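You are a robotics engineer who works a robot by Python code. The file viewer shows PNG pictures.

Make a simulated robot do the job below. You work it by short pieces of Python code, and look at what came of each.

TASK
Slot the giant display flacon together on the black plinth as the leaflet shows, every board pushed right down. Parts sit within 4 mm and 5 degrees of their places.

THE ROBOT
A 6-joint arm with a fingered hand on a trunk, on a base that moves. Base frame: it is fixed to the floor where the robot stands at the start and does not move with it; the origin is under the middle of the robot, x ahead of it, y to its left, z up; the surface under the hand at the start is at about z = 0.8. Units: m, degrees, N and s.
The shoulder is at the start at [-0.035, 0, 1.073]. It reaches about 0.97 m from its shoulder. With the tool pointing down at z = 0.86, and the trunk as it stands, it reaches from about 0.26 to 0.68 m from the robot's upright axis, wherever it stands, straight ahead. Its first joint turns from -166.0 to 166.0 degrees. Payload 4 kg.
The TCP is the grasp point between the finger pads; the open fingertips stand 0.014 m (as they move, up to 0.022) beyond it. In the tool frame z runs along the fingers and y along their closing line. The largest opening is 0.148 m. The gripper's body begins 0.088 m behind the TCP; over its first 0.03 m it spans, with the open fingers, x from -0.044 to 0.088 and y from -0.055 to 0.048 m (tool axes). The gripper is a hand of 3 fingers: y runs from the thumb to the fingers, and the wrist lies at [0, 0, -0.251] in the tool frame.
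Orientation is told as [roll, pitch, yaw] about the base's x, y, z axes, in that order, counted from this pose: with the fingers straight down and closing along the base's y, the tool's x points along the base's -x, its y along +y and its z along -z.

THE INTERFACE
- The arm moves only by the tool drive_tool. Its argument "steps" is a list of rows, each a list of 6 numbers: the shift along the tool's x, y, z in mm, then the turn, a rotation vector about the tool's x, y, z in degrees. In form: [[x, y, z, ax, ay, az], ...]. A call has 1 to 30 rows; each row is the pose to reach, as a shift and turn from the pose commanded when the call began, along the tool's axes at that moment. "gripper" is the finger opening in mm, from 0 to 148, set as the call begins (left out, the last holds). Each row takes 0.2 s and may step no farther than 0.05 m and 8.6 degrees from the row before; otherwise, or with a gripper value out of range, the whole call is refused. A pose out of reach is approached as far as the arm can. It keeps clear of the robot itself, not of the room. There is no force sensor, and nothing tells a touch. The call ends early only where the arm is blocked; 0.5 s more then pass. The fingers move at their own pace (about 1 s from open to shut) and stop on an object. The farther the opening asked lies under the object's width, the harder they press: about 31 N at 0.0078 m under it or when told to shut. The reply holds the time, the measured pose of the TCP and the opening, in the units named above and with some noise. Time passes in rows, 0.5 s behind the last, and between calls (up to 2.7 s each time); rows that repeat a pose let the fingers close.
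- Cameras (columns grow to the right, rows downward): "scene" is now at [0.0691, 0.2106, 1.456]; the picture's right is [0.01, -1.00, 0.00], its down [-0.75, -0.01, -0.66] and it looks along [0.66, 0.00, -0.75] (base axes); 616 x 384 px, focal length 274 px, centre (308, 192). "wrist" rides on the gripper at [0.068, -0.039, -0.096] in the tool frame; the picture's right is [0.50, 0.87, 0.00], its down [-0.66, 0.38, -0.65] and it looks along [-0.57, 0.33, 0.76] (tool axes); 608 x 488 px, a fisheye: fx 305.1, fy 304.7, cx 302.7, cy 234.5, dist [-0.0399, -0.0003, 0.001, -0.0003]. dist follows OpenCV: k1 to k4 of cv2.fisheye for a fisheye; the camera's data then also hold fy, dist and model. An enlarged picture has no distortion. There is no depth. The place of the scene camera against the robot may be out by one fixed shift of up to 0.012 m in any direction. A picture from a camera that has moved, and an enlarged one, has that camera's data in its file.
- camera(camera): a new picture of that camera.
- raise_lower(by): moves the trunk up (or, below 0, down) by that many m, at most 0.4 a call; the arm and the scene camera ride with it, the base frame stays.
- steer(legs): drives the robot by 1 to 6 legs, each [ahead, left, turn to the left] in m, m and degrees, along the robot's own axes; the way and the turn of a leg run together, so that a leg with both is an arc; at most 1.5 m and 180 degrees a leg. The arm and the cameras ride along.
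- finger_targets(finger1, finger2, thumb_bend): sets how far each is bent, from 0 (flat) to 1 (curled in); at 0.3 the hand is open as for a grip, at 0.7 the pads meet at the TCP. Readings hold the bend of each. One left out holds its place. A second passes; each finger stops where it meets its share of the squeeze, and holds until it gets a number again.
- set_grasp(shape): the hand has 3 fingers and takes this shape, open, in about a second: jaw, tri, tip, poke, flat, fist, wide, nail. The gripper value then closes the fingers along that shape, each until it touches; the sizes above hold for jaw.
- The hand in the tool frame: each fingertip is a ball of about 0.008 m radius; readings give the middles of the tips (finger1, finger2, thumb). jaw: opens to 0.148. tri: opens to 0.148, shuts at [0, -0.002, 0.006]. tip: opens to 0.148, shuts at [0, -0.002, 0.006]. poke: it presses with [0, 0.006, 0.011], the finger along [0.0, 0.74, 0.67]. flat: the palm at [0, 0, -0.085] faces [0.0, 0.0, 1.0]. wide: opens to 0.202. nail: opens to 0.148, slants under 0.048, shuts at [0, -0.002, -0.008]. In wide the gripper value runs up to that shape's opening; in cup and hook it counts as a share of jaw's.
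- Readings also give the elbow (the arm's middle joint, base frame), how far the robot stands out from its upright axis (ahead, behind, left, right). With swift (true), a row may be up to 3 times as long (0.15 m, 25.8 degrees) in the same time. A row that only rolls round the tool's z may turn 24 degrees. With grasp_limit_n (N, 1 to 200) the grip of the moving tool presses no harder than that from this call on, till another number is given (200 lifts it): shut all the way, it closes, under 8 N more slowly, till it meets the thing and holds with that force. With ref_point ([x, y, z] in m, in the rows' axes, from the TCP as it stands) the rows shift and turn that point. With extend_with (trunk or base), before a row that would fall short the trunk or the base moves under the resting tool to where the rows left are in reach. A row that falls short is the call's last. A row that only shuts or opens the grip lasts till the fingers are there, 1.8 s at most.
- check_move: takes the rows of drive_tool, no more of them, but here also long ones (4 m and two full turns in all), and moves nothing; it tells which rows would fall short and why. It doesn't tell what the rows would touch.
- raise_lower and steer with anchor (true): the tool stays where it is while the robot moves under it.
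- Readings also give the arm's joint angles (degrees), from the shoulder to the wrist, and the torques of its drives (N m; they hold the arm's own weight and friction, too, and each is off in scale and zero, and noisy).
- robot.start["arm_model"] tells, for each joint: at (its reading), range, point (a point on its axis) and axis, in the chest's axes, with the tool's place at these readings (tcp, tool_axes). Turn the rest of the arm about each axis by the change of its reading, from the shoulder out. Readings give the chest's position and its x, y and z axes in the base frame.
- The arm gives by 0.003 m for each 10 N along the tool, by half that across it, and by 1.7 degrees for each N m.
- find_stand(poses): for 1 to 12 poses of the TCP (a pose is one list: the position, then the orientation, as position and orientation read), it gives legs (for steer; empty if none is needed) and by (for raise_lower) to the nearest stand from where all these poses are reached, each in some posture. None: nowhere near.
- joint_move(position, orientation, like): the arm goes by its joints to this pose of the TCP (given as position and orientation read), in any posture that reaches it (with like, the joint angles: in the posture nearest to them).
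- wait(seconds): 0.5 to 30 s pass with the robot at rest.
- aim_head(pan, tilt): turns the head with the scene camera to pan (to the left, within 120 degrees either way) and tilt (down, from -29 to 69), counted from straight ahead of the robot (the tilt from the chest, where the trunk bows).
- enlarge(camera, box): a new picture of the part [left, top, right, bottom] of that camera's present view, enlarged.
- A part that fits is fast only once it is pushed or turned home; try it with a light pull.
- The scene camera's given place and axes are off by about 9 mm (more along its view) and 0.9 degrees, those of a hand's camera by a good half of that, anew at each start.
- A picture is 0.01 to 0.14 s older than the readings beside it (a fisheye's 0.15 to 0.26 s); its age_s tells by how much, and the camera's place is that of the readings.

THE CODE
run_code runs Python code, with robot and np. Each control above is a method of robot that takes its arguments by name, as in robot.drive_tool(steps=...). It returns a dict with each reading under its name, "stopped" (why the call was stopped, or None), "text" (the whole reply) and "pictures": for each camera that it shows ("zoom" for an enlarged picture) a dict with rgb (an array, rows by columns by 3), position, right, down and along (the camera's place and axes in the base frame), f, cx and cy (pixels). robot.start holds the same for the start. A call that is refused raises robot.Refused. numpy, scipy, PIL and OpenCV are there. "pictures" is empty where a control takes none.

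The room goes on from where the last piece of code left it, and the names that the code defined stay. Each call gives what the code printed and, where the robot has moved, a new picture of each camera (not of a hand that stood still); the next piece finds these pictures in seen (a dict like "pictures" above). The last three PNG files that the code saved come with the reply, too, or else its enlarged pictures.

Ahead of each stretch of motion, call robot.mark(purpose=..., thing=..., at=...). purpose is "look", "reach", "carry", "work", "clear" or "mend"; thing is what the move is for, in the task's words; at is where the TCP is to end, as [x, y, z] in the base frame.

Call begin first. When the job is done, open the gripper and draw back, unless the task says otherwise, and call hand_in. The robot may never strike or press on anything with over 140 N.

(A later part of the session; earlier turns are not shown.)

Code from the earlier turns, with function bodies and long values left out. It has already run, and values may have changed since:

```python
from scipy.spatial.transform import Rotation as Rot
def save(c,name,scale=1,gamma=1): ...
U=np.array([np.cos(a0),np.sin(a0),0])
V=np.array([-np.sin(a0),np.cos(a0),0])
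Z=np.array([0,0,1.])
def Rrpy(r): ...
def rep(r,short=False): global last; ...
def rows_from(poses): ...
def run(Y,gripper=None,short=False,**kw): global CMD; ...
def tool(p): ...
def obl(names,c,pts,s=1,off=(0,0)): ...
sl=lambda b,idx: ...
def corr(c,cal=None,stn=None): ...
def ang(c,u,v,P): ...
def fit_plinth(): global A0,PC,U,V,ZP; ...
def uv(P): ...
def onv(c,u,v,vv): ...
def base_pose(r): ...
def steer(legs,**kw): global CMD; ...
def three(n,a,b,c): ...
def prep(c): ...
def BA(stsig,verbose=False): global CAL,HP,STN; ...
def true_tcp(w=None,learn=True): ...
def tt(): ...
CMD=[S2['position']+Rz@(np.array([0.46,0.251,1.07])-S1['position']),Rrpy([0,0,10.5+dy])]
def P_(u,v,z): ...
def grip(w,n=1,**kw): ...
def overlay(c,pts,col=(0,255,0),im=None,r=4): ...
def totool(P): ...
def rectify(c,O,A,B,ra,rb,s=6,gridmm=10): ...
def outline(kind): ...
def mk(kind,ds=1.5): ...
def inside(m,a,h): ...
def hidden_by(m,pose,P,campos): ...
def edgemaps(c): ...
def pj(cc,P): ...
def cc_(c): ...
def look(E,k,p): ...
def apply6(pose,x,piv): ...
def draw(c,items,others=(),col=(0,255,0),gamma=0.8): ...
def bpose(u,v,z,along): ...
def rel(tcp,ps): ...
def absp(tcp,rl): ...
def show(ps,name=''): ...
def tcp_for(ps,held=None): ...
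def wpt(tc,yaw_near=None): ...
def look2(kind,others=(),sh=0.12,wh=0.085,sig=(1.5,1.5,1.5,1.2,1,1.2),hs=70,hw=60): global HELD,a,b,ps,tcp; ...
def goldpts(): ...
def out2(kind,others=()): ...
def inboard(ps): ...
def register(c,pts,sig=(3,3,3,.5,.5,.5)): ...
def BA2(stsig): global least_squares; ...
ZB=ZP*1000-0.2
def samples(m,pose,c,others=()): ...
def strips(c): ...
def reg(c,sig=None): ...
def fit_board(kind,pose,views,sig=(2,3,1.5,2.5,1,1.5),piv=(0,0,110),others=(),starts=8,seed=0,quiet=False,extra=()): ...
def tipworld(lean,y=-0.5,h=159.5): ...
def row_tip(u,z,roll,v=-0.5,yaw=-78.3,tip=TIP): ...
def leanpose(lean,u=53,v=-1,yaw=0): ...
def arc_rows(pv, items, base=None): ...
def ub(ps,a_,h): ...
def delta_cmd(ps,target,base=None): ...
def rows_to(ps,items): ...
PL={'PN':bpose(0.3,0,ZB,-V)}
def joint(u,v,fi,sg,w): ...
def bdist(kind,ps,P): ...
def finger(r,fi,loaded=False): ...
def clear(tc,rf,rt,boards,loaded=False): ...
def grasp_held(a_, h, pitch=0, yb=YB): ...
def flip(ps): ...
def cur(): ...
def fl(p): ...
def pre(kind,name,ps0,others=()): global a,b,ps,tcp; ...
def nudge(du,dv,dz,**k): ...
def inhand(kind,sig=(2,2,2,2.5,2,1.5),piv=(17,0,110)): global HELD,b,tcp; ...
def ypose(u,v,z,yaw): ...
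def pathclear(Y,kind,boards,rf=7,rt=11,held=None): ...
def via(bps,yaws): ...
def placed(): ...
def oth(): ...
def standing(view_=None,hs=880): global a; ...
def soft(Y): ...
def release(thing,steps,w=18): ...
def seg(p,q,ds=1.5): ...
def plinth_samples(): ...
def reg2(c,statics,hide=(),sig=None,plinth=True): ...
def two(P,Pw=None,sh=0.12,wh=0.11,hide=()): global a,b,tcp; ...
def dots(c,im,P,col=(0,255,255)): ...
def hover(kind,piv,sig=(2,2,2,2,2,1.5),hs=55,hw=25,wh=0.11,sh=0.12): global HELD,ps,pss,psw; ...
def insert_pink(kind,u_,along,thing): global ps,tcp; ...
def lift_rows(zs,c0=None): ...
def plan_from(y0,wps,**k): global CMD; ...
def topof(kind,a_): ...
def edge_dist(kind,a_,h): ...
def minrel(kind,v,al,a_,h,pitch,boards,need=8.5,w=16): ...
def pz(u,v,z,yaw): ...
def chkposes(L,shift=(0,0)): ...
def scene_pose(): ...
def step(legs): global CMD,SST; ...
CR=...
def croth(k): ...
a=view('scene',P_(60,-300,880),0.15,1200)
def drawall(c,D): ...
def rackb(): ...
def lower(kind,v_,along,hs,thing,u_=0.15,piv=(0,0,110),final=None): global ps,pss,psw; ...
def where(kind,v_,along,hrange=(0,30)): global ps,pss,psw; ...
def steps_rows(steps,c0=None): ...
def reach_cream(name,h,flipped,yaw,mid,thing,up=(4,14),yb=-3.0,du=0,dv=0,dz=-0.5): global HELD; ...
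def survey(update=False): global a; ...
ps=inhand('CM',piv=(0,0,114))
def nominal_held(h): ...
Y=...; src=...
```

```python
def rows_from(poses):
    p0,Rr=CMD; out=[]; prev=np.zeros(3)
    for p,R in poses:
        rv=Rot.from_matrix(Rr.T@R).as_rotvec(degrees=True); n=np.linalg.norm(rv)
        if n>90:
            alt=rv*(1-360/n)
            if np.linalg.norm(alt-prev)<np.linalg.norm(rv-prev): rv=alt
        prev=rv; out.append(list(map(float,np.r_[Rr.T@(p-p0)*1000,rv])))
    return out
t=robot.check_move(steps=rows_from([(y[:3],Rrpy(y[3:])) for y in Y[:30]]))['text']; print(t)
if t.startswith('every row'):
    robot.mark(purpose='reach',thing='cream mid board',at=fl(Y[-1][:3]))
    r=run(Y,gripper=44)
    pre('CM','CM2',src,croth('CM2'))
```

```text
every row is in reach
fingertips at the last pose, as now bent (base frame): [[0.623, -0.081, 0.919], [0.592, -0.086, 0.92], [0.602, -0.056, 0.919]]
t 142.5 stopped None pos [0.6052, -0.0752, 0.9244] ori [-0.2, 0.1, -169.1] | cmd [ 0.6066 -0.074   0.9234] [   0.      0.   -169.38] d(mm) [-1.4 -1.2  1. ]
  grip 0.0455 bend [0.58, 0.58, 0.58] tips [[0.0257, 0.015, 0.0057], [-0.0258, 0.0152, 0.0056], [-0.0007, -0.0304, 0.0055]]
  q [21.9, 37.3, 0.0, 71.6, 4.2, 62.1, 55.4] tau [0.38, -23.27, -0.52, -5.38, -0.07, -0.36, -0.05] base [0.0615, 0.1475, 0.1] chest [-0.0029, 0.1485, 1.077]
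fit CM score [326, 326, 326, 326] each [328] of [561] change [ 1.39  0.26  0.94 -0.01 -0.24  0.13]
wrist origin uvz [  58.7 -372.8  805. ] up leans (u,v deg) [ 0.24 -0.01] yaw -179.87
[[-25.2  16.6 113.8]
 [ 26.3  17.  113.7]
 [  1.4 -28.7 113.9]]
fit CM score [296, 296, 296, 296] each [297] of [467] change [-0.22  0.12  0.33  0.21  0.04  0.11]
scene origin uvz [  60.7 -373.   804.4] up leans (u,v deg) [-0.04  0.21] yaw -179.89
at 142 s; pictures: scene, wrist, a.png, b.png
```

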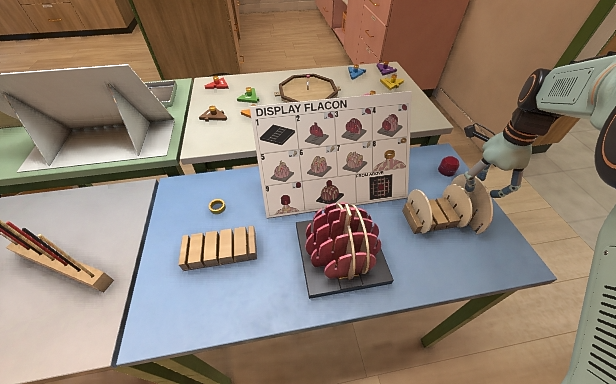

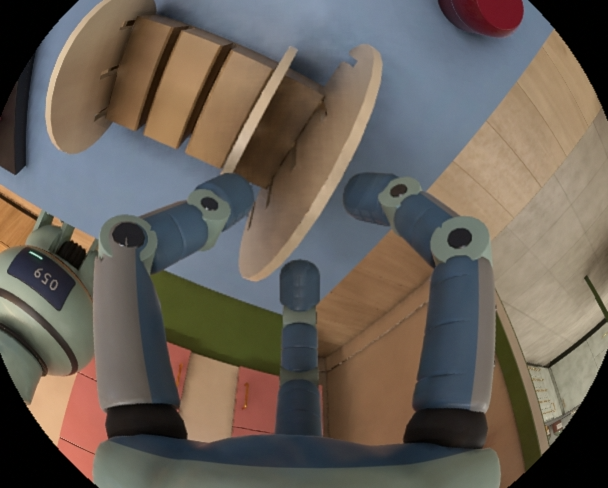

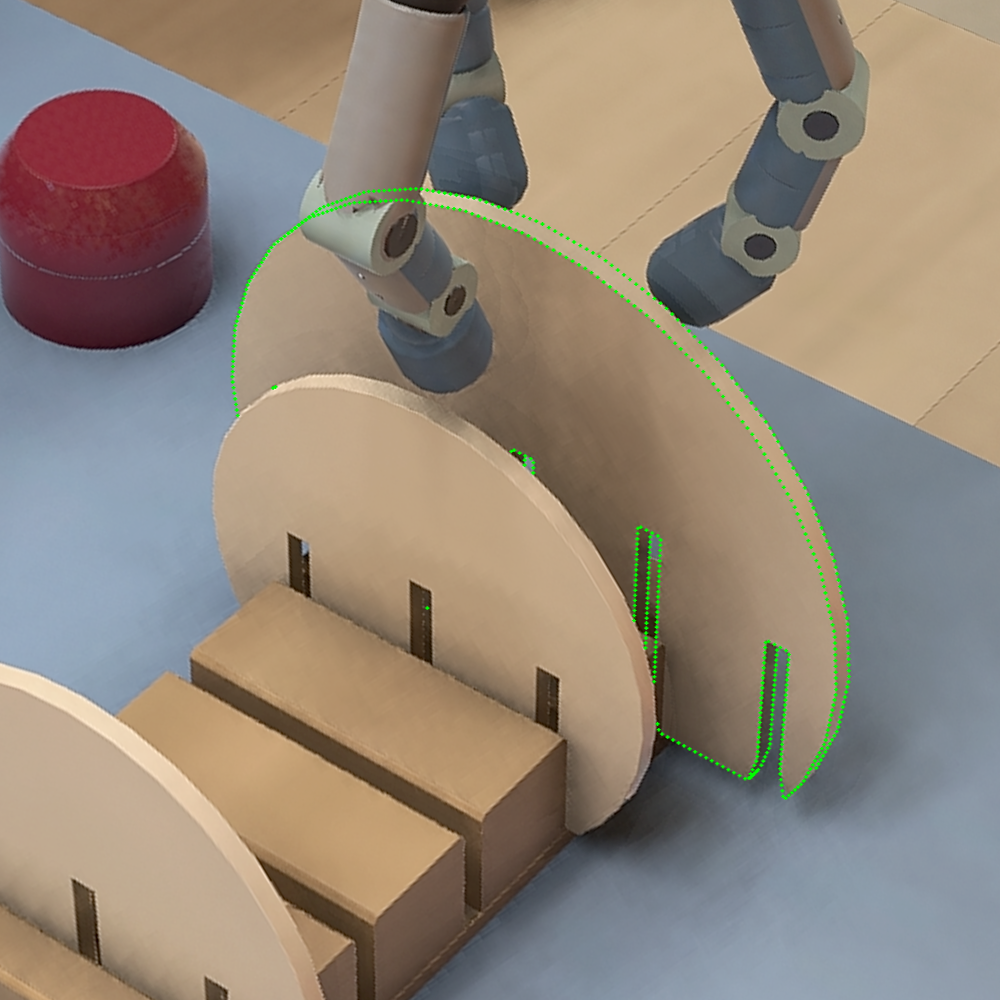

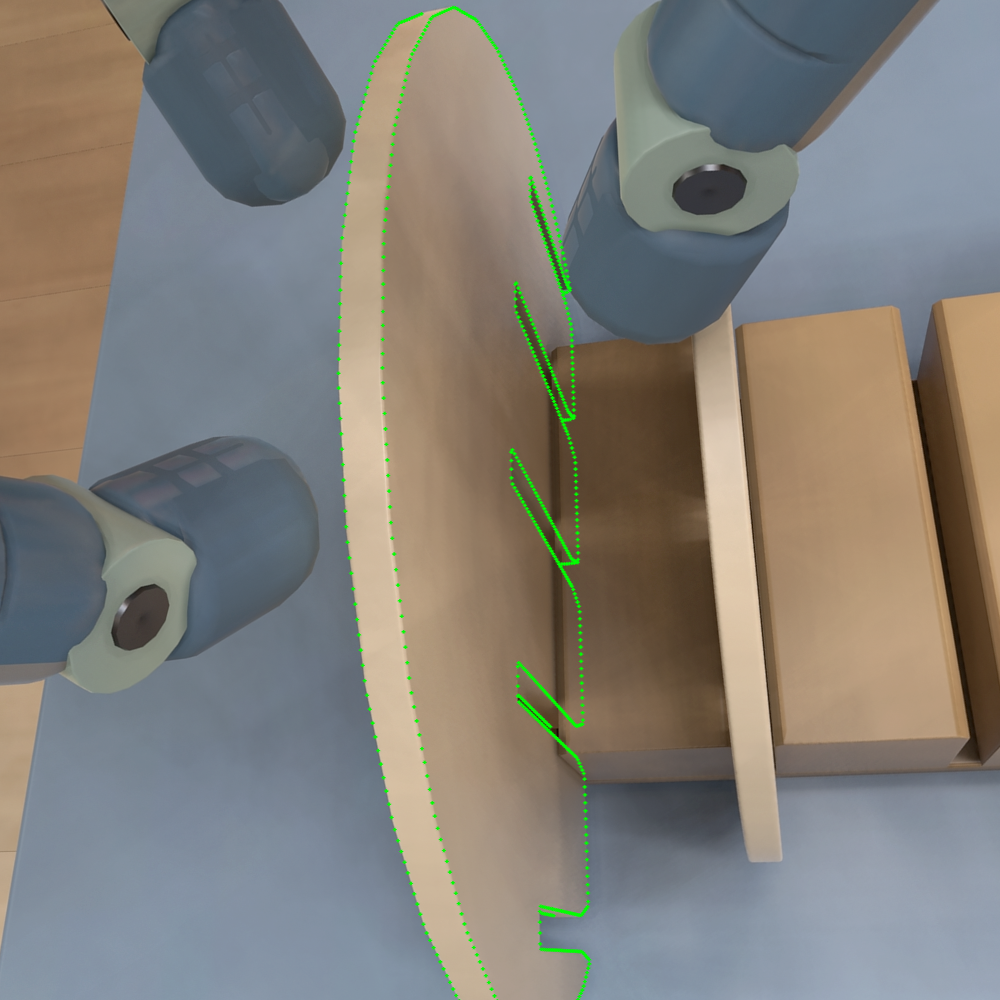

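```python
r=grip(0)
HELD=rel(true_tcp(learn=False),ps)
ps=inhand('CM',piv=(0,0,114))
src=CR.pop('CM2'); HELD_N=nominal_held(114); print(np.round(HELD_N[0]*1000,1))
Y0=lift_rows([0.3,1,5,16,34,56])
wp=via([bpose(60,-371,945,-U),bpose(4,-40,1008,-U),bpose(0,35,1008,-U),bpose(0,35,956,-U)],[A0-180]*4)
Y=np.vstack([Y0,soft(plan_from(Y0[-1],wp,blend=0.03,ease=False,step=0.042))])
pathclear(Y,'CM',placed()+rackb()); print(len(Y))
```

```text
t 144.4 stopped None pos [0.6053, -0.0753, 0.9245] ori [-0.2, 0.1, -169.1] | cmd [ 0.6066 -0.074   0.9234] [   0.      0.   -169.38] d(mm) [-1.3 -1.3  1.1]
  grip 0.0062 bend [0.71, 0.71, 0.67] tips [[0.0052, 0.0042, 0.0048], [-0.0065, 0.0044, 0.0044], [0.0, -0.0126, 0.0044]]
  q [21.9, 37.3, 0.0, 71.7, 4.2, 62.0, 55.4] tau [0.19, -22.49, -0.57, -6.51, 0.0, -0.35, 0.05] base [0.0615, 0.1475, 0.1] chest [-0.0028, 0.1485, 1.077]
fit CM score [211, 211, 211, 211] each [214] of [526] change [-0.2  -2.58 -0.37  1.49 -0.18 -0.05]
wrist origin uvz [  58.5 -373.2  804.7] up leans (u,v deg) [0.41 1.48] yaw -179.92
[[ -4.5   8.6 114.8]
 [  7.2   8.8 115.1]
 [  0.8  -8.2 115.6]]
[  0.7  -4.3 119.8]
clearance board/hand/lowest z: [(29, 20, 803), (29, 20, 804), (29, 21, 805), (29, 25, 811), (29, 35, 824), (30, 51, 843), (30, 77, 870), (29, 116, 910), (40, 147, 943), (53, 158, 956), (65, 172, 963), (65, 175, 971), (79, 184, 978), (90, 161, 986), (70, 143, 994), (36, 132, 1001), (21, 129, 1006), (15, 119, 997), (15, 90, 968), (10, 78, 956)]
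20
at 144 s; pictures: scene, wrist, b.png
```

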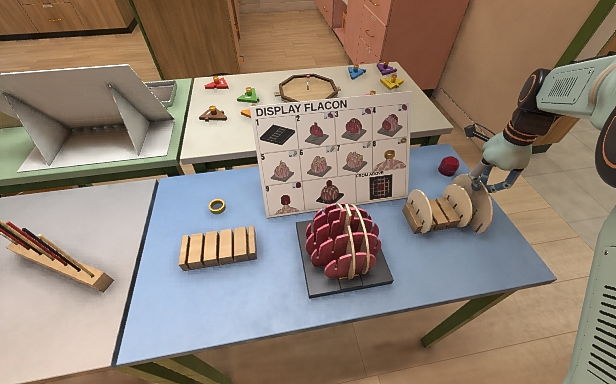

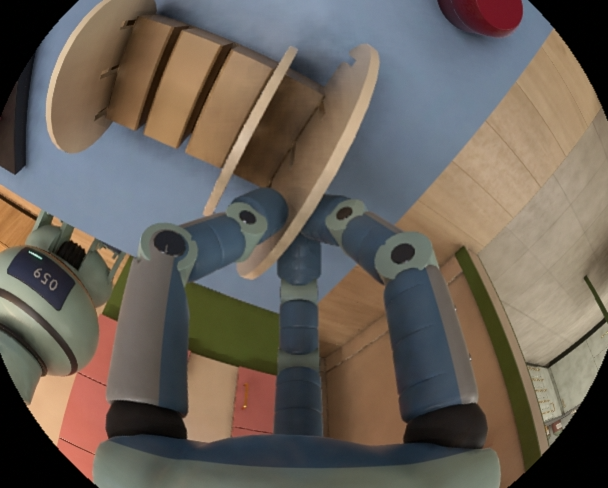

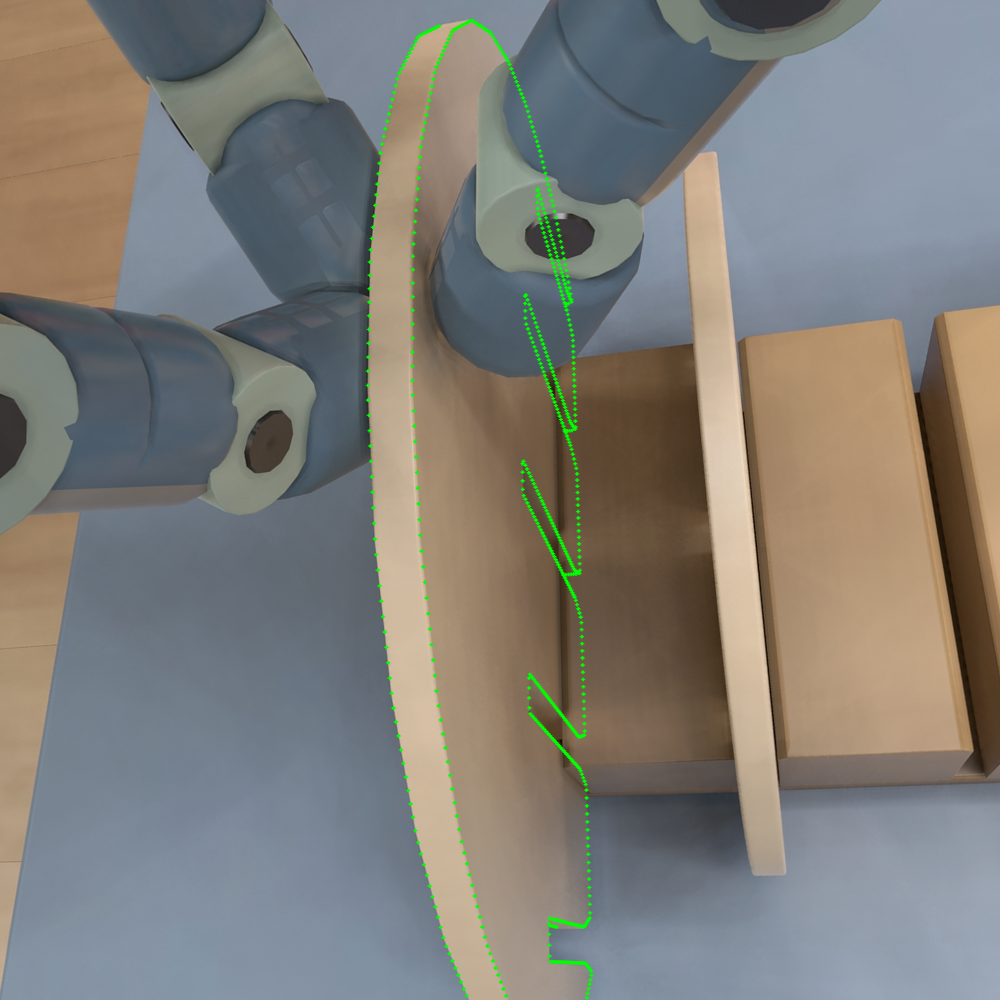

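```python
wp=via([bpose(60,-371,945,-U),bpose(4,-40,1012,-U)],[A0-180]*2)
Y1=plan_from(Y0[-1],wp,blend=0.04,ease=False,step=0.042)
Y2=np.array([np.r_[w] for w in via([bpose(1,-5,1016,-U),bpose(0,22,1013,-U),bpose(0,37,1003,-U),bpose(0,40,987,-U),bpose(0,39,971,-U),bpose(0,37.5,960,-U),bpose(0,37,956,-U)],[A0-180]*7)])
Y=np.vstack([Y0,Y1,Y2]); pathclear(Y,'CM',placed()+rackb()); print(len(Y))
robot.mark(purpose='carry',thing='cream mid board',at=fl(Y[-1][:3]))
r=run(Y); rep(robot.wait(seconds=0.5),True)
hover('CM',(0,0,114),hs=0,hw=10,wh=0.12,sh=0.16)
```

```text
clearance board/hand/lowest z: [(29, 20, 803), (29, 20, 804), (29, 21, 805), (29, 25, 811), (29, 35, 824), (30, 51, 843), (30, 77, 870), (28, 116, 911), (39, 147, 944), (56, 160, 957), (67, 173, 965), (68, 177, 973), (84, 184, 981), (89, 160, 990), (65, 144, 998), (35, 137, 1006), (28, 136, 1013), (27, 134, 1013), (26, 126, 1003), (22, 110, 987), (21, 94, 971), (15, 83, 960), (12, 79, 956)]
23
t 149.3 stopped None pos [0.4703, 0.3137, 1.077] ori [-1.5, 0.3, -169.1] | cmd [0.4715 0.3144 1.0757] [  -1.47    0.4  -169.15] d(mm) [-1.2 -0.7  1.3]
  grip 0.0063 bend [0.71, 0.71, 0.68] tips [[0.0044, 0.004, 0.0053], [-0.0048, 0.0041, 0.0046], [-0.0001, -0.0101, 0.0051]]
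  q [-21.9, 6.4, 0.0, 96.9, -2.4, 67.3, 101.5] tau [-1.74, -15.04, -0.79, -6.55, -0.01, -0.31, 0.07] base [0.0615, 0.1475, 0.1] chest [-0.0028, 0.1485, 1.077]
t 149.8 stopped None pos [0.4703, 0.3137, 1.0773] ori [-1.5, 0.4, -169.1] | cmd [0.4715 0.3144 1.0757] [  -1.47    0.4  -169.15] d(mm) [-1.2 -0.7  1.6]
expected origin uvz [ -3.1  35.1 957.9] up leans (u,v deg) [0.22 0.01] yaw -179.97
scene reg [ 0.98 -0.07  1.08 -0.02  0.09 -0.  ] score 1926 from 1718 of 3067
wrist reg [ 0.47  0.91 -1.53  0.02 -0.14 -0.11] score 1399 from 368 of 2465
fit CM score [322, 321, 321, 320] each [323] of [559] change [-0.34  0.69 -0.4  -1.8   0.13 -1.03]
wrist origin uvz [ -2.5  38.  957.5] up leans (u,v deg) [ 0.07 -1.79] yaw 179.0
fit CM score [456, 456, 456, 456] each [457] of [649] change [-0.39 -0.54  0.23  0.19  0.33  0.15]
scene origin uvz [ -1.7  38.3 957.8] up leans (u,v deg) [-0.26 -1.59] yaw 179.14
mean origin uvz [ -2.1  38.1 957.7] up leans (u,v deg) [-0.09 -1.69] yaw 179.07
tips in board [[-4.3, 6.7, 113.2], [4.9, 7.0, 113.9], [0.5, -7.3, 113.3]] tcp seen minus cmd [-1.8 -1.   0.2]
at 150 s; pictures: scene, wrist, a.png, b.png
```

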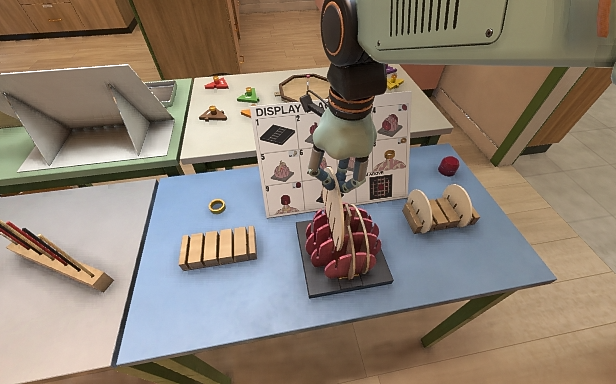

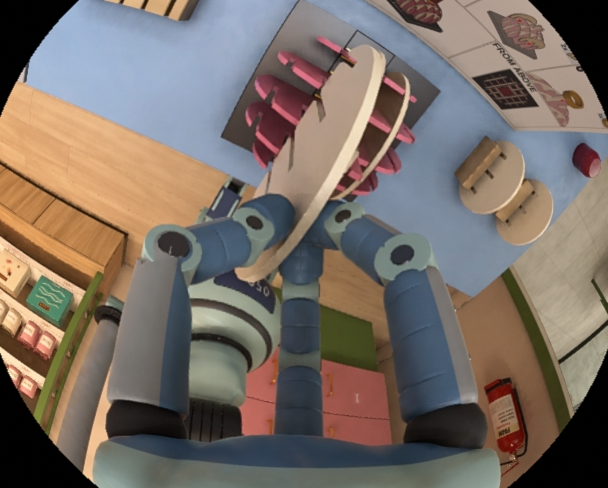

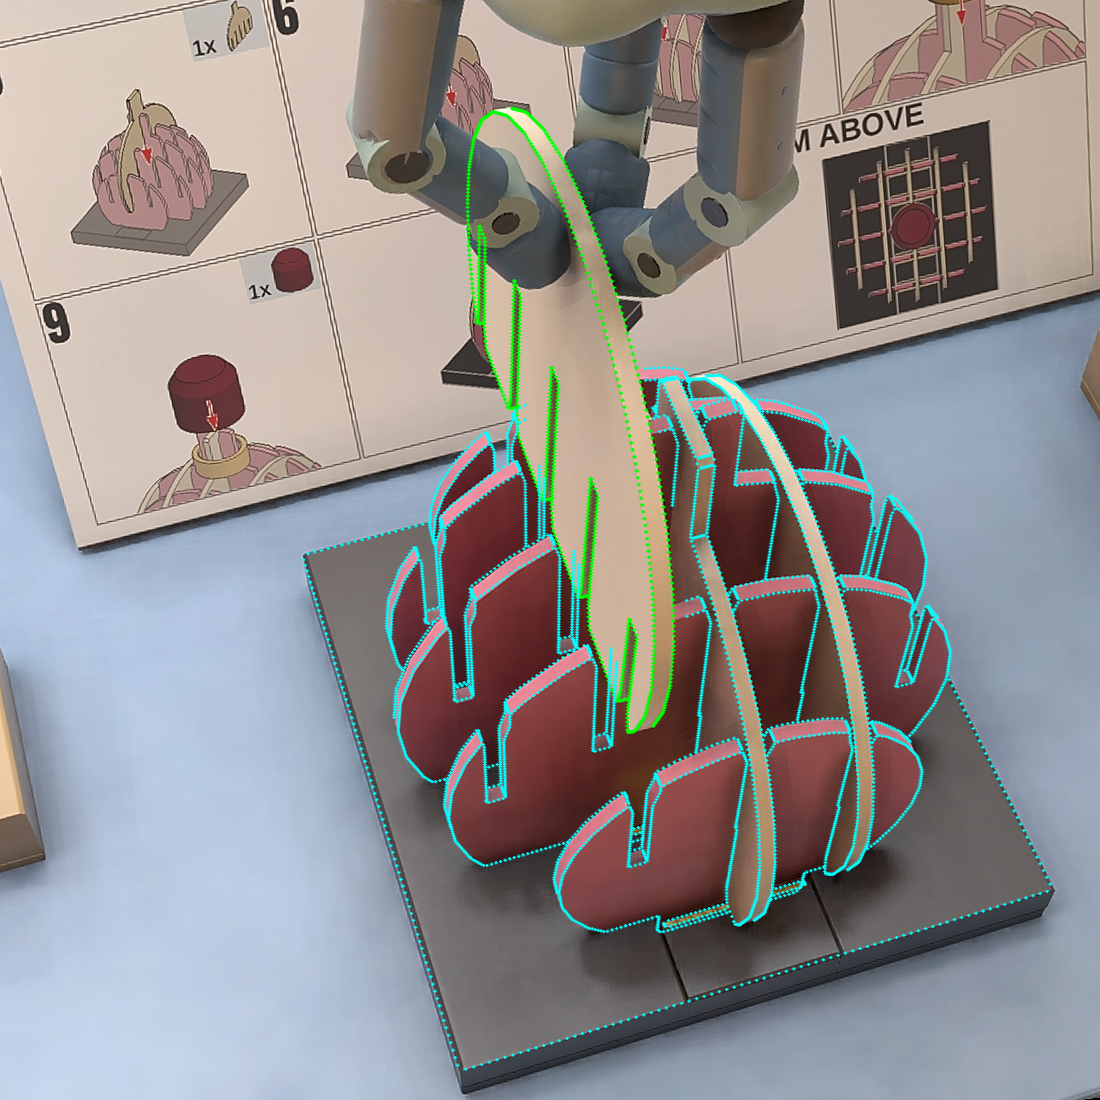

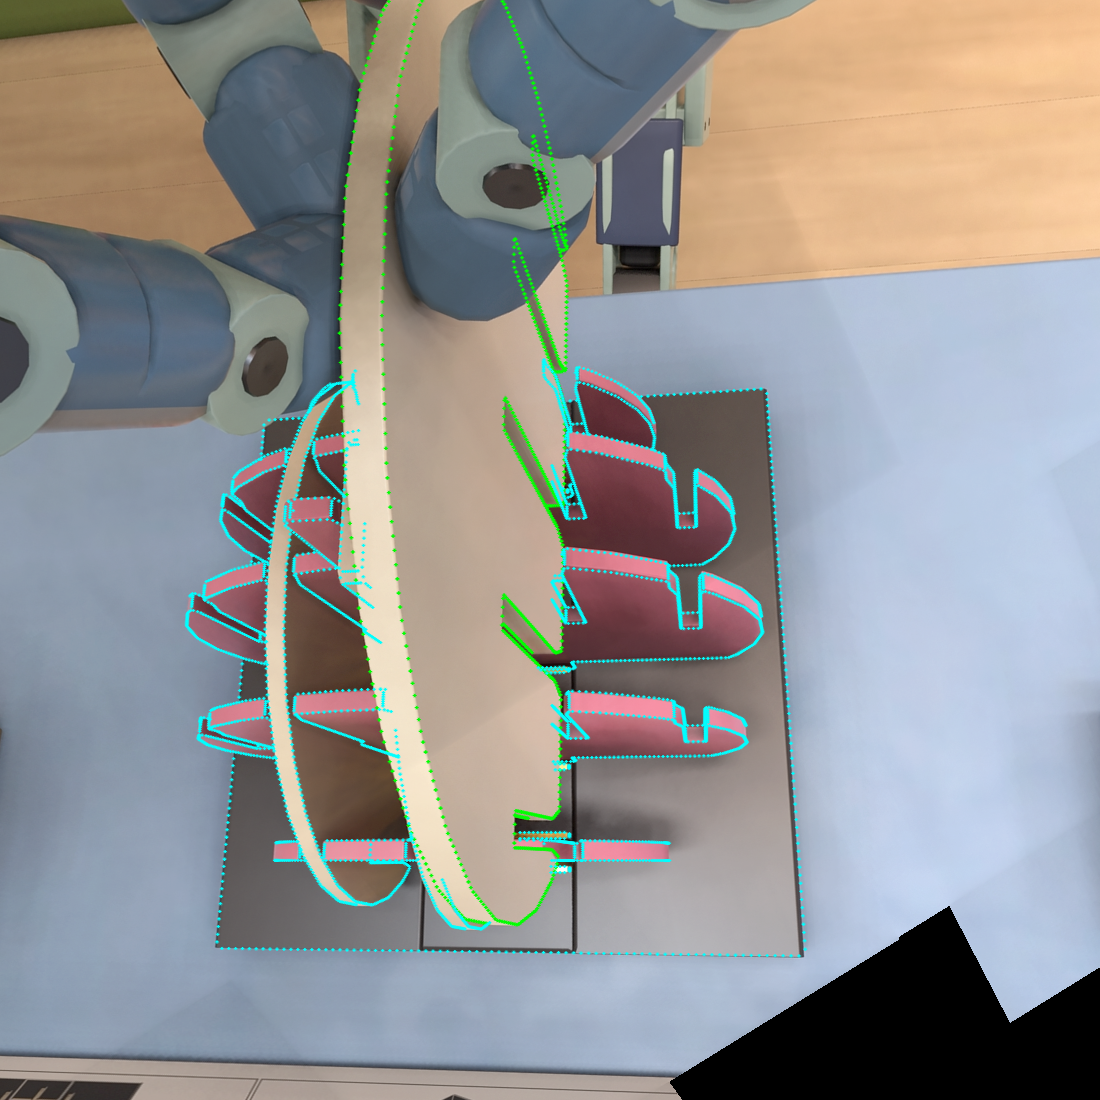

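```python
r=lower('CM',33.95,-U,(136,133,129,125,120,114,107,98,86,75,67,61,56,51,46,41,36,31,26,23),'cream mid board',piv=(0,0,114),u_=0.3)
```

```text
clearance board/hand/lowest z: [(10, 77, 956), (7, 74, 953), (5, 70, 949), (3, 66, 945), (1, 61, 940), (0, 55, 934), (0, 49, 927), (0, 40, 918), (0, 29, 906), (-1, 19, 895), (-1, 12, 887), (-2, 8, 881), (-2, 5, 876), (-2, 3, 871), (-2, 3, 866), (-2, 3, 861), (-2, 3, 856), (-2, 3, 851), (-2, 3, 846), (-2, 1, 843)]
t 154.3 stopped None pos [0.4727, 0.3121, 0.9616] ori [0.4, 0.1, -168.3] | cmd [0.4742 0.3142 0.9613] [   0.22    0.3  -168.22] d(mm) [-1.5 -2.1  0.3]
  grip 0.0063 bend [0.71, 0.71, 0.68] tips [[0.0044, 0.004, 0.0053], [-0.0048, 0.0041, 0.0046], [-0.0001, -0.0101, 0.0051]]
  q [-21.8, 14.2, 0.0, 105.9, -5.1, 51.0, 102.9] tau [-1.94, -16.48, -0.6, -4.82, -0.01, -0.38, 0.01] base [0.0615, 0.1475, 0.1] chest [-0.0029, 0.1485, 1.077]
expected origin uvz [  0.8  32.9 845. ] up leans (u,v deg) [0.37 0.08] yaw -179.97
scene reg [ 1.03  0.01  1.08 -0.02  0.1  -0.02] score 1561 from 1409 of 2998
wrist reg [-1.42  0.54 -1.72 -0.04 -0.22 -0.11] score 1035 from 318 of 2097
fit CM score [200, 200, 200, 200] each [201] of [282] change [ 0.77 -0.95 -1.5   0.11 -0.04 -0.19]
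wrist origin uvz [ -0.1  33.6 843.5] up leans (u,v deg) [0.41 0.2 ] yaw 179.84
fit CM score [205, 205, 205, 205] each [205] of [294] change [-0.07  0.05 -0.08  0.04  0.25  0.08]
scene origin uvz [  0.2  33.5 843.4] up leans (u,v deg) [0.16 0.24] yaw 179.91
mean origin uvz [  0.1  33.6 843.5] up leans (u,v deg) [0.29 0.22] yaw 179.88
tips in board [[-4.1, 6.8, 112.8], [5.1, 7.1, 113.4], [0.7, -7.2, 112.9]] tcp seen minus cmd [-1.6 -0.7  0.3]
at 154 s; pictures: scene, wrist, a.png, b.png
```

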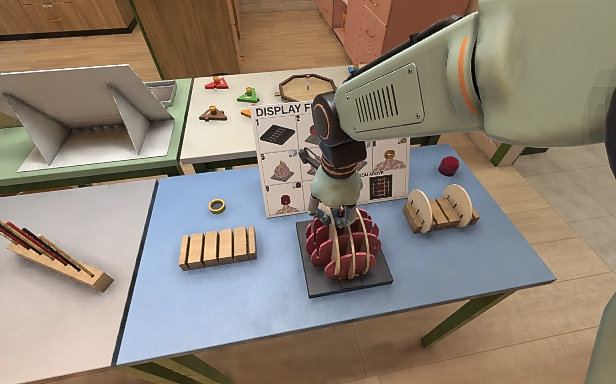

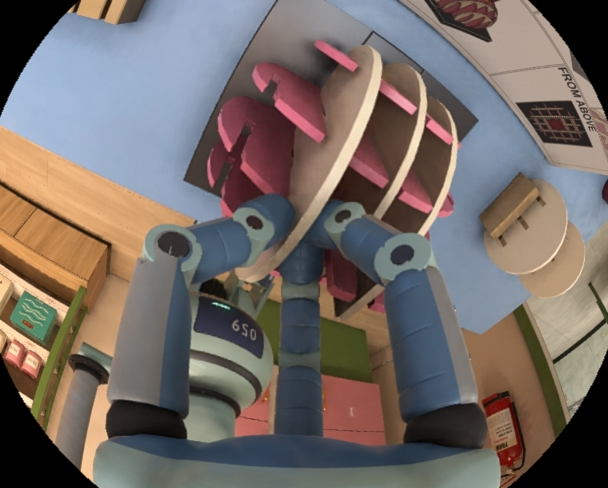

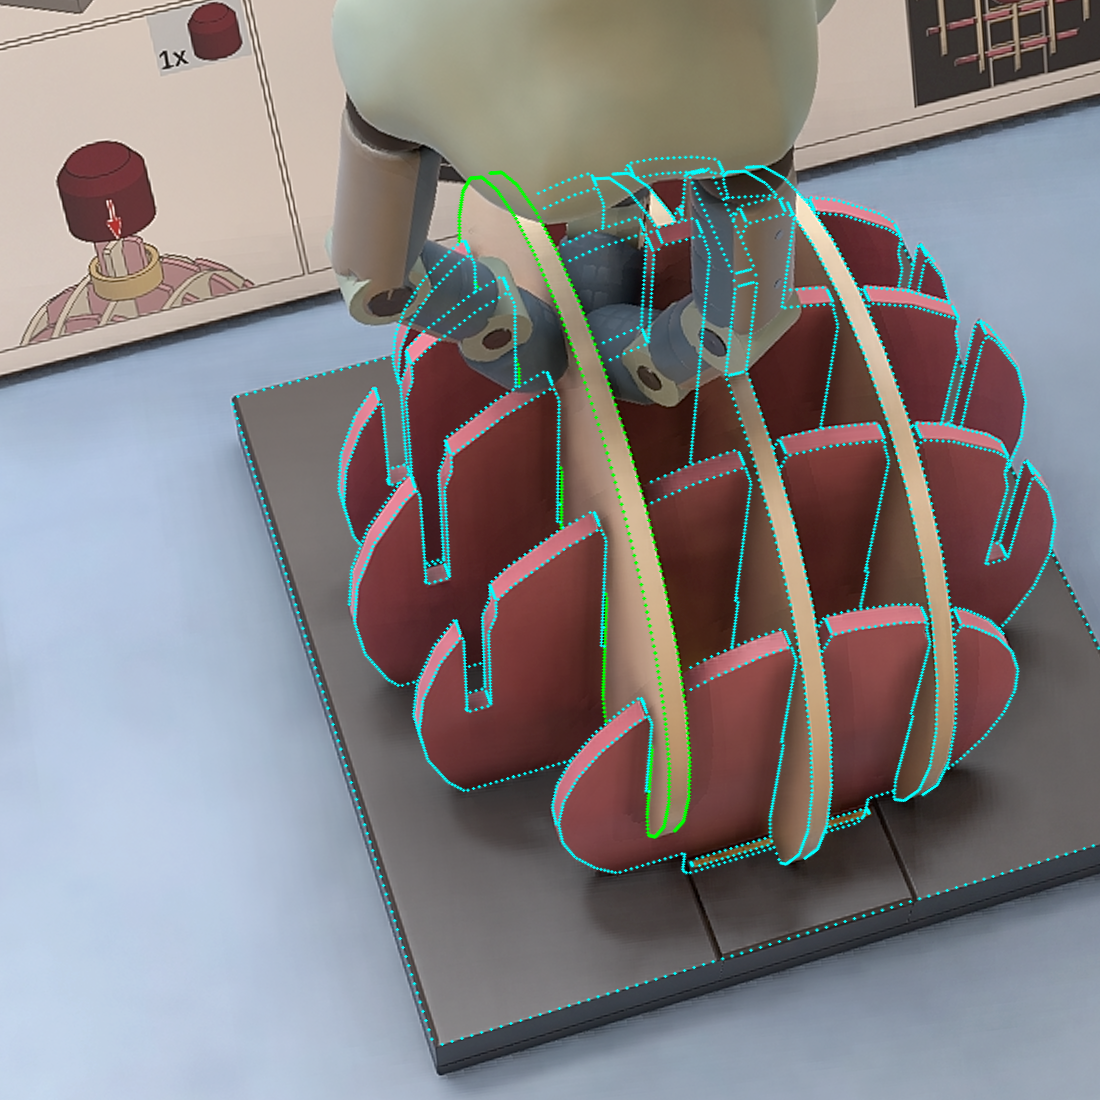

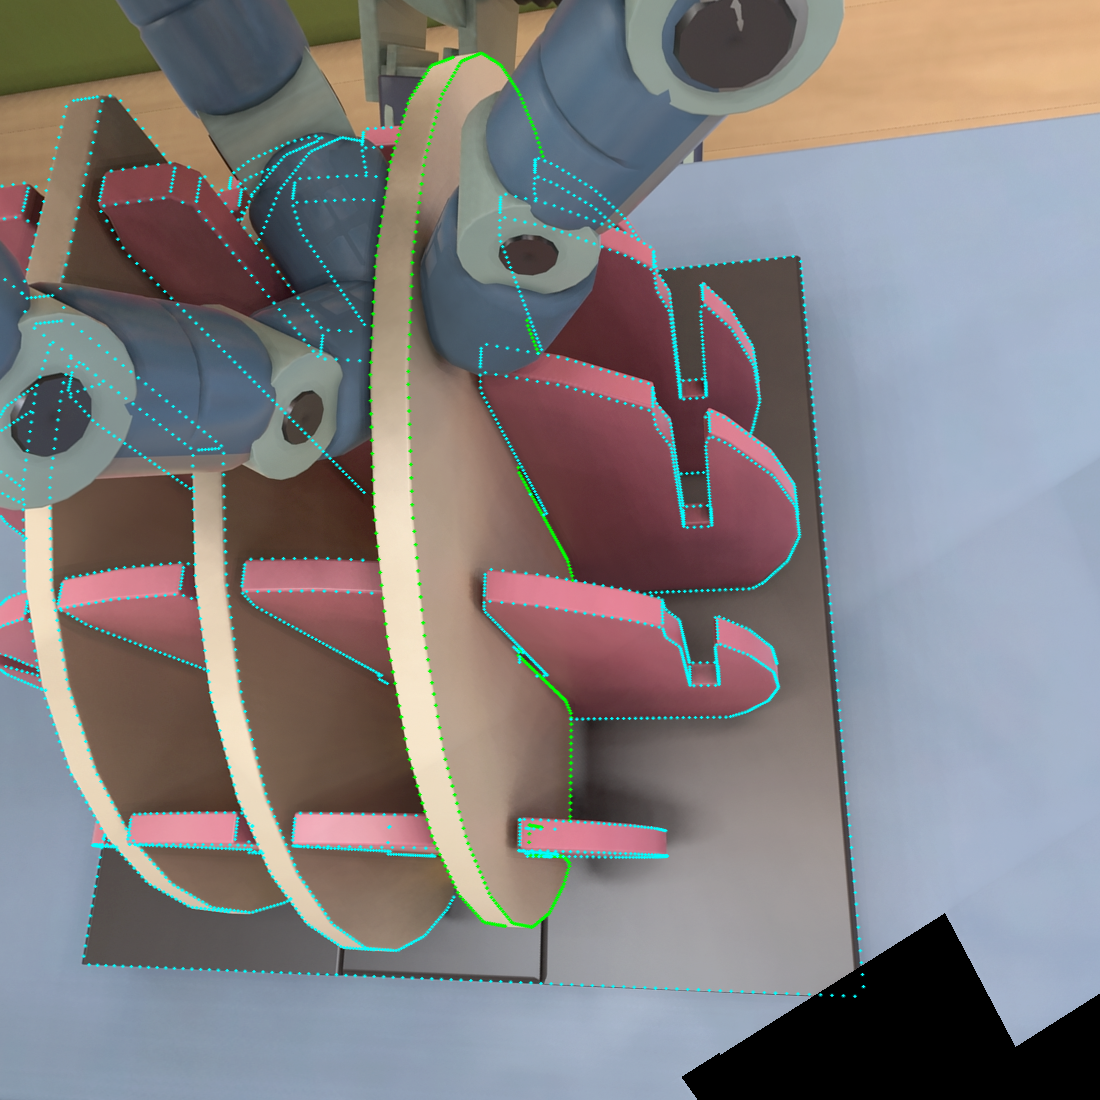

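```python
robot.mark(purpose='work',thing='cream mid board',at=fl(CMD[0]))
r=run(lift_rows([0.8,0.8]),gripper=22)
where('CM',33.95,-U,(0,26))
```

```text
t 155.5 stopped None pos [0.4727, 0.3123, 0.962] ori [0.4, 0.2, -168.3] | cmd [0.4742 0.3142 0.9621] [   0.22    0.3  -168.22] d(mm) [-1.5 -1.9 -0.1]
  grip 0.0233 bend [0.64, 0.64, 0.64] tips [[0.0174, 0.0103, 0.0065], [-0.0161, 0.0082, 0.0061], [0.0, -0.0187, 0.0045]]
  q [-21.9, 14.2, 0.0, 105.9, -5.1, 51.0, 102.9] tau [-1.31, -15.52, -1.0, -4.98, -0.03, -0.25, 0.04] base [0.0615, 0.1475, 0.1] chest [-0.0029, 0.1485, 1.077]
scene reg [ 1.22  0.43  1.16 -0.    0.09 -0.06] score 1501 from 1411 of 3075
wrist reg [-0.4   0.37 -2.04 -0.   -0.12 -0.25] score 1023 from 356 of 2178
height scan [(np.float64(0.0), np.float64(1.03)), (np.float64(1.0), np.float64(0.72)), (np.float64(2.0), np.float64(0.63)), (np.float64(3.0), np.float64(0.6)), (np.float64(4.0), np.float64(0.56))]
fit CM score [175, 175, 175, 175] each [177] of [224] change [ 0.54  0.25 -0.3   0.36 -0.24 -0.01]
wrist origin uvz [ -0.6  33.3 819.9] up leans (u,v deg) [0.24 0.36] yaw 179.99
fit CM score [204, 204, 204, 204] each [206] of [253] change [ 0.25  0.14  0.    0.42 -0.26  0.18]
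scene origin uvz [ -0.3  33.4 820.2] up leans (u,v deg) [0.25 0.42] yaw -179.82
at 156 s; pictures: scene, wrist, a.png, b.png
```

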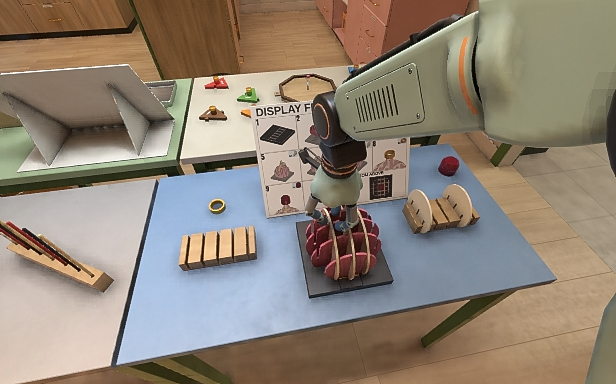

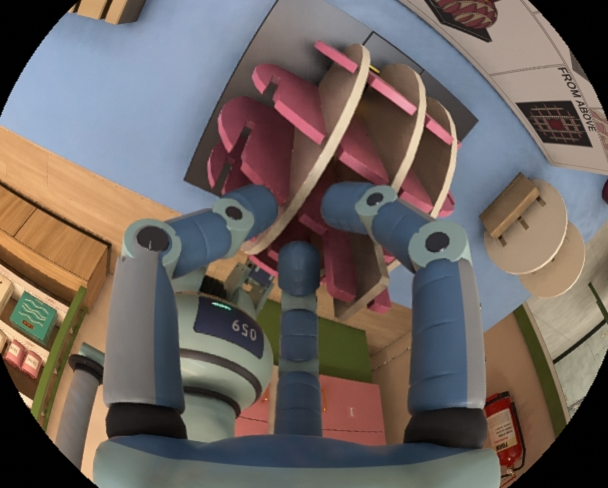

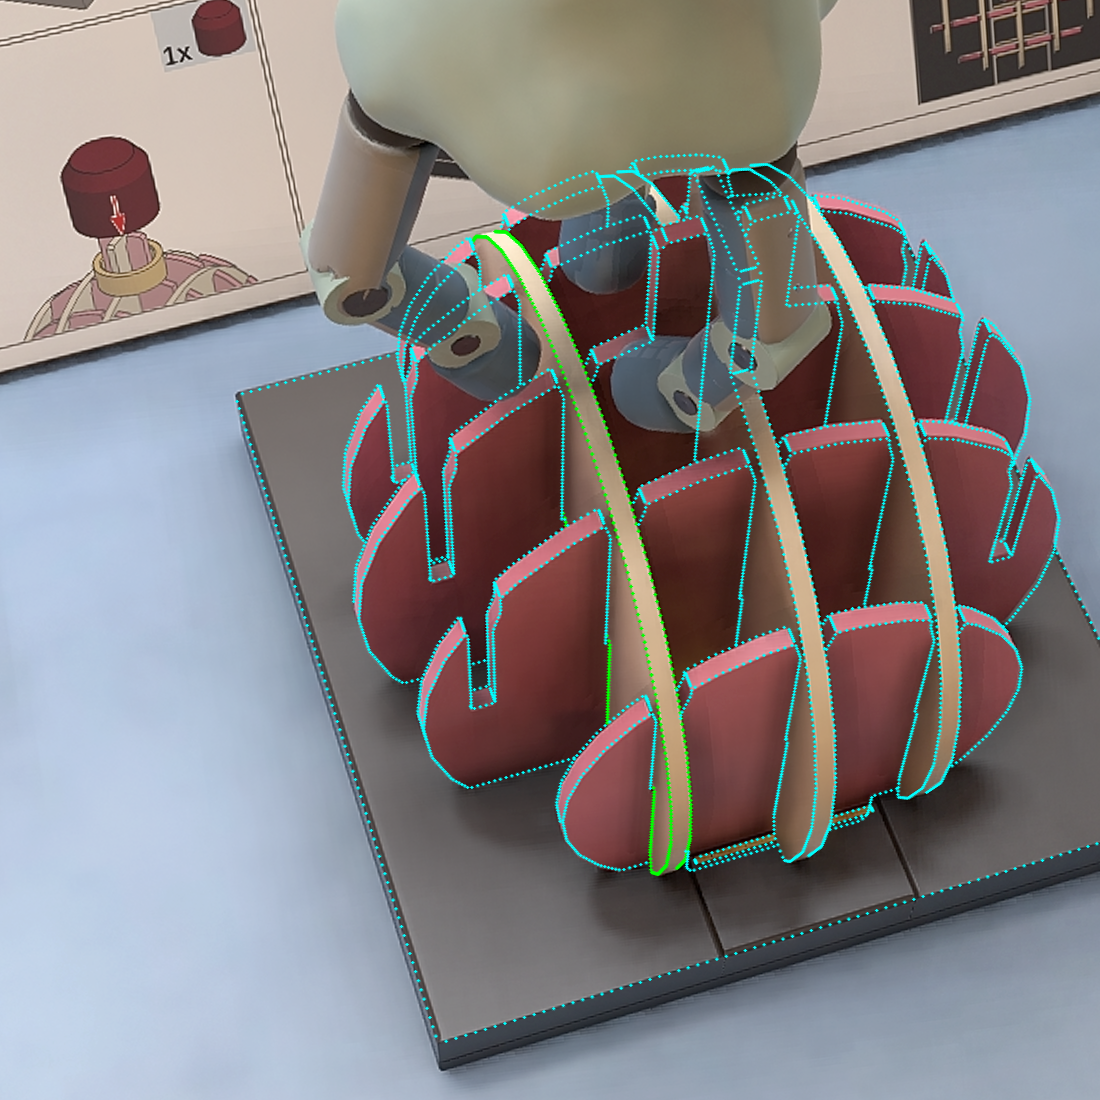

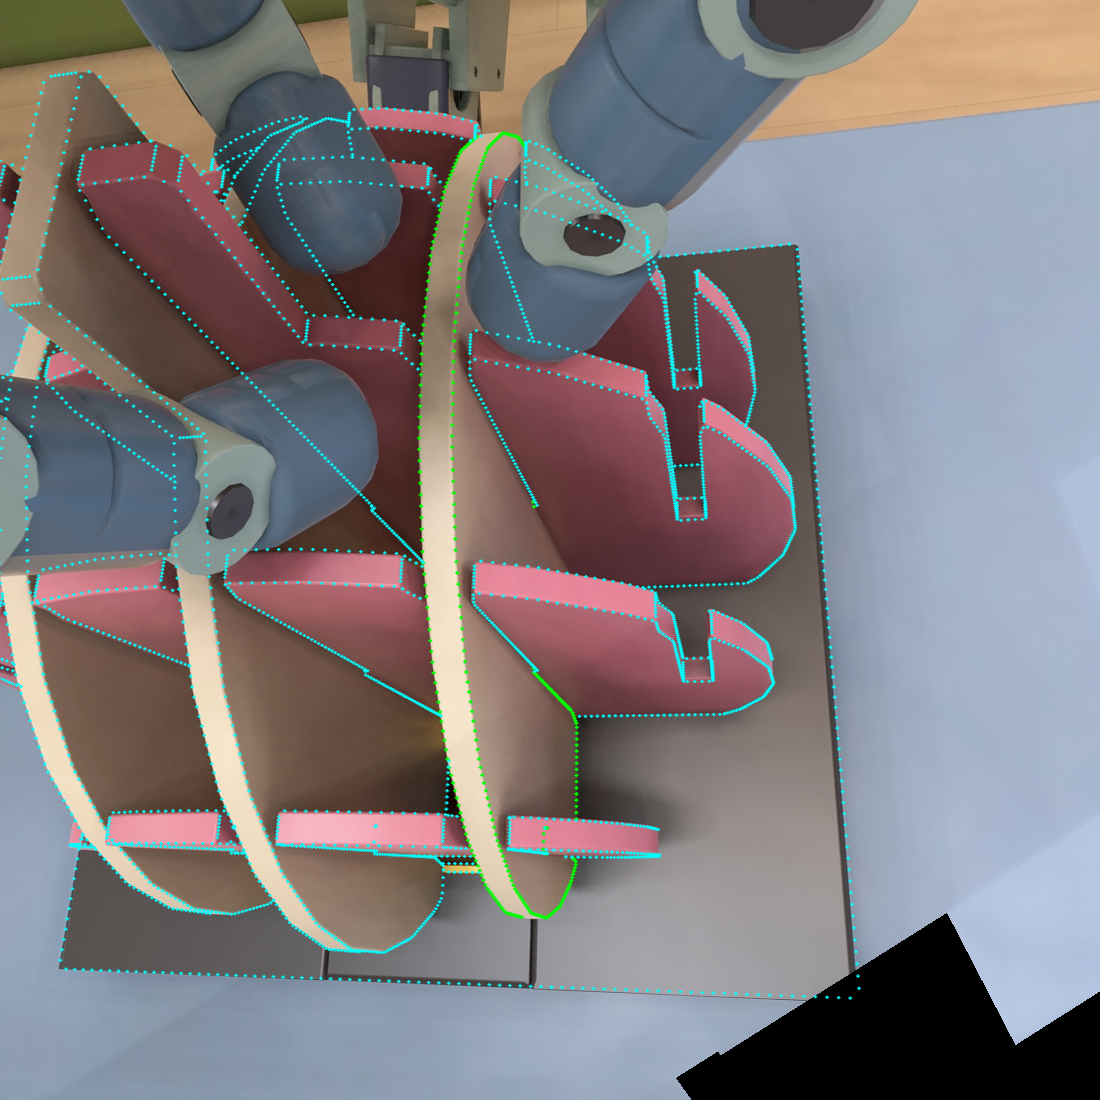

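```python
PL['CML']=bpose(0.0,33.8,ZB,-U)
Y=steps_rows([(0,7,0),(0,12,-2.5),(0,12,-6),(0,12,-9)]); pathclear(Y,None,placed(),19,19)
robot.mark(purpose='work',thing='cream mid board',at=fl(Y[-1][:3]))
r=run(Y)
if not r['stopped']:
    e=np.array([0,0,A0-180])
    Y,src=reach_cream('CS2',90.0,True,A0-180,[(P_(1,46,1024),e),(P_(8,-45,1024),e)],'cream small board',up=(4,14),yb=-2.5)
    print(np.round([np.r_[uv(y[:3]),y[5]] for y in Y],0))
```

```text
clearance board/hand/lowest z: [(0, 6, 0), (0, 3, 0), (0, 0, 0), (0, -3, 0)]
t 156.8 stopped None pos [0.4695, 0.3246, 0.9596] ori [0.5, 0.2, -168.1] | cmd [0.472  0.326  0.9531] [   0.22    0.3  -168.22] d(mm) [-2.5 -1.4  6.5]
  grip 0.0233 bend [0.64, 0.65, 0.64] tips [[0.016, 0.009, 0.0064], [-0.0162, 0.0084, 0.0046], [0.0, -0.0187, 0.0045]]
  q [-23.4, 14.9, 0.0, 105.7, -5.7, 50.5, 104.9] tau [-2.08, -11.66, -0.57, -3.11, -0.08, -0.44, 0.09] base [0.0615, 0.1475, 0.1] chest [-0.0034, 0.1483, 1.0771]
clearance board/hand/lowest z: [(0, 0, 0), (0, 5, 0), (0, 16, 0), (0, 17, 0), (0, 25, 0), (0, 24, 0), (0, 26, 0), (0, 47, 0), (0, 76, 0), (0, 64, 0), (0, 55, 0), (0, 47, 0), (0, 33, 0), (0, 11, 0), (0, 6, 0), (0, 6, 0)]
16 rows; target [  60.4 -339.1  898.9]
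[[   2.   44.  957. -168.]
 [   2.   44.  967. -168.]
 [   2.   45.  989. -169.]
 [   2.   29. 1022. -169.]
 [   5.  -11. 1024. -169.]
 [  10.  -51. 1021. -169.]
 [  16.  -90. 1012. -169.]
 [  23. -128. 1001. -169.]
 [  30. -166.  991. -169.]
 [  36. -205.  980. -169.]
 [  43. -243.  970. -169.]
 [  50. -281.  960. -169.]
 [  57. -319.  948. -169.]
 [  60. -339.  917. -169.]
 [  60. -339.  904. -169.]
 [  60. -339.  899. -169.]]
at 157 s; pictures: scene, wrist
```

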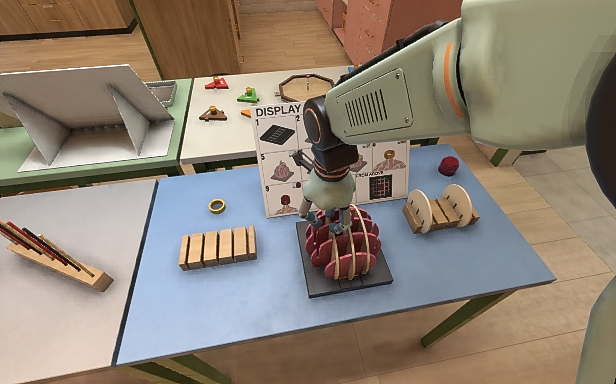

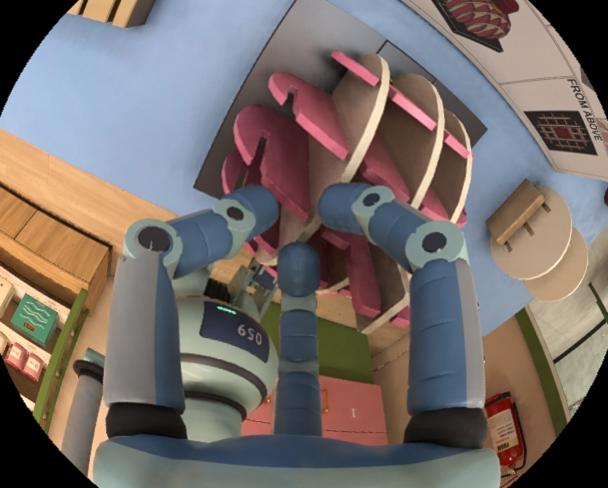

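```python
def reach_cream(name,h,flipped,yaw,mid,thing,up=(4,14),yb=-3.0,du=0,dv=0,dz=-0.5):
    global HELD
    src=flip(CR[name]) if flipped else CR[name]
    HELD=grasp_held(0,h,0,yb); tg=tcp_for(src); p=tg[0]+(du*U+dv*V+dz*Z)/1000; e=np.array([0,0,yaw])
    Y0=lift_rows(up)
    Y=np.vstack([Y0,plan_from(Y0[-1],list(mid)+[(p+0.06*Z,e),(p+0.026*Z,e)],blend=0.035,step=0.042,ease=False),[np.r_[p+z*Z/1000,e] for z in(12,3,0)]])
    pathclear(Y,None,placed()+rackb(),30,30); print(len(Y),'rows; target',uv(p))
    return Y,src
Y,src=reach_cream('CS2',90.0,True,A0-180,[(P_(1,46,1024),e),(P_(8,-45,1024),e)],'cream small board',up=(4,14,32),yb=-2.5)
robot.mark(purpose='reach',thing='cream small board',at=fl(Y[-1][:3]))
r=run(Y,gripper=44)
pre('CS','CS2',src,croth('CS2'))
keep=ps; sv=survey(); save(a,'a.png',gamma=0.8); ps=keep
```

```text
clearance board/hand/lowest z: [(0, 0, 0), (0, 5, 0), (0, 16, 0), (0, 16, 0), (0, 25, 0), (0, 24, 0), (0, 25, 0), (0, 48, 0), (0, 78, 0), (0, 71, 0), (0, 64, 0), (0, 58, 0), (0, 45, 0), (0, 17, 0), (0, 8, 0), (0, 6, 0), (0, 6, 0)]
17 rows; target [  60.4 -339.1  898.9]
t 160.5 stopped None pos [0.5993, -0.0413, 0.8999] ori [0.0, 0.0, -169.2] | cmd [ 0.6001 -0.0396  0.8989] [   0.      0.   -169.38] d(mm) [-0.8 -1.7  1. ]
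  grip 0.045 bend [0.58, 0.58, 0.58] tips [[0.0254, 0.0149, 0.0052], [-0.0259, 0.0153, 0.0056], [0.0005, -0.0302, 0.0058]]
  q [18.9, 36.3, 0.0, 77.7, 3.6, 56.9, 58.5] tau [-0.88, -21.5, -1.02, -5.37, 0.02, -0.27, 0.14] base [0.0615, 0.1475, 0.1] chest [-0.0029, 0.1485, 1.077]
fit CS score [193, 193, 193, 193] each [197] of [357] change [ 1.33  2.1  -1.28 -0.07 -0.21  0.01]
wrist origin uvz [  58.8 -338.6  802.8] up leans (u,v deg) [ 0.21 -0.07] yaw -179.99
[[-25.2  18.6  91.3]
 [ 26.1  19.1  90.8]
 [ -0.2 -26.5  90.5]]
fit CS score [237, 237, 237, 237] each [237] of [530] change [-0.42  0.26  0.11  0.29 -0.    0.04]
scene origin uvz [  60.8 -337.3  804.2] up leans (u,v deg) [0.   0.29] yaw -179.96
scene reg [ 1.3   1.11  0.9  -0.02  0.09 -0.09] score 2034 from 1468 of 3360
PN origin uvz [  0.3   0.1 820.3] up leans (u,v deg) [-0.05  0.03] yaw -89.46
PM4 origin uvz [-33.8  -0.  820.5] up leans (u,v deg) [-0.08  0.07] yaw -89.49
PM2 origin uvz [ 34.2   0.  820.4] up leans (u,v deg) [0.01 0.11] yaw 90.57
PS1 origin uvz [ 68.2   0.1 820.1] up leans (u,v deg) [0.1  0.09] yaw 90.47
PS5 origin uvz [-67.7  -0.1 820.2] up leans (u,v deg) [-0.19  0.06] yaw -89.49
CN origin uvz [  0.1   0.2 820. ] up leans (u,v deg) [ 0.06 -0.17] yaw -0.08
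CMR origin uvz [  0.6 -33.7 820. ] up leans (u,v deg) [-0.2  -0.28] yaw 0.05
CML origin uvz [ -0.   33.7 819.8] up leans (u,v deg) [-0.22  0.07] yaw -179.9
at 161 s; pictures: scene, wrist, b.png, a.png
```

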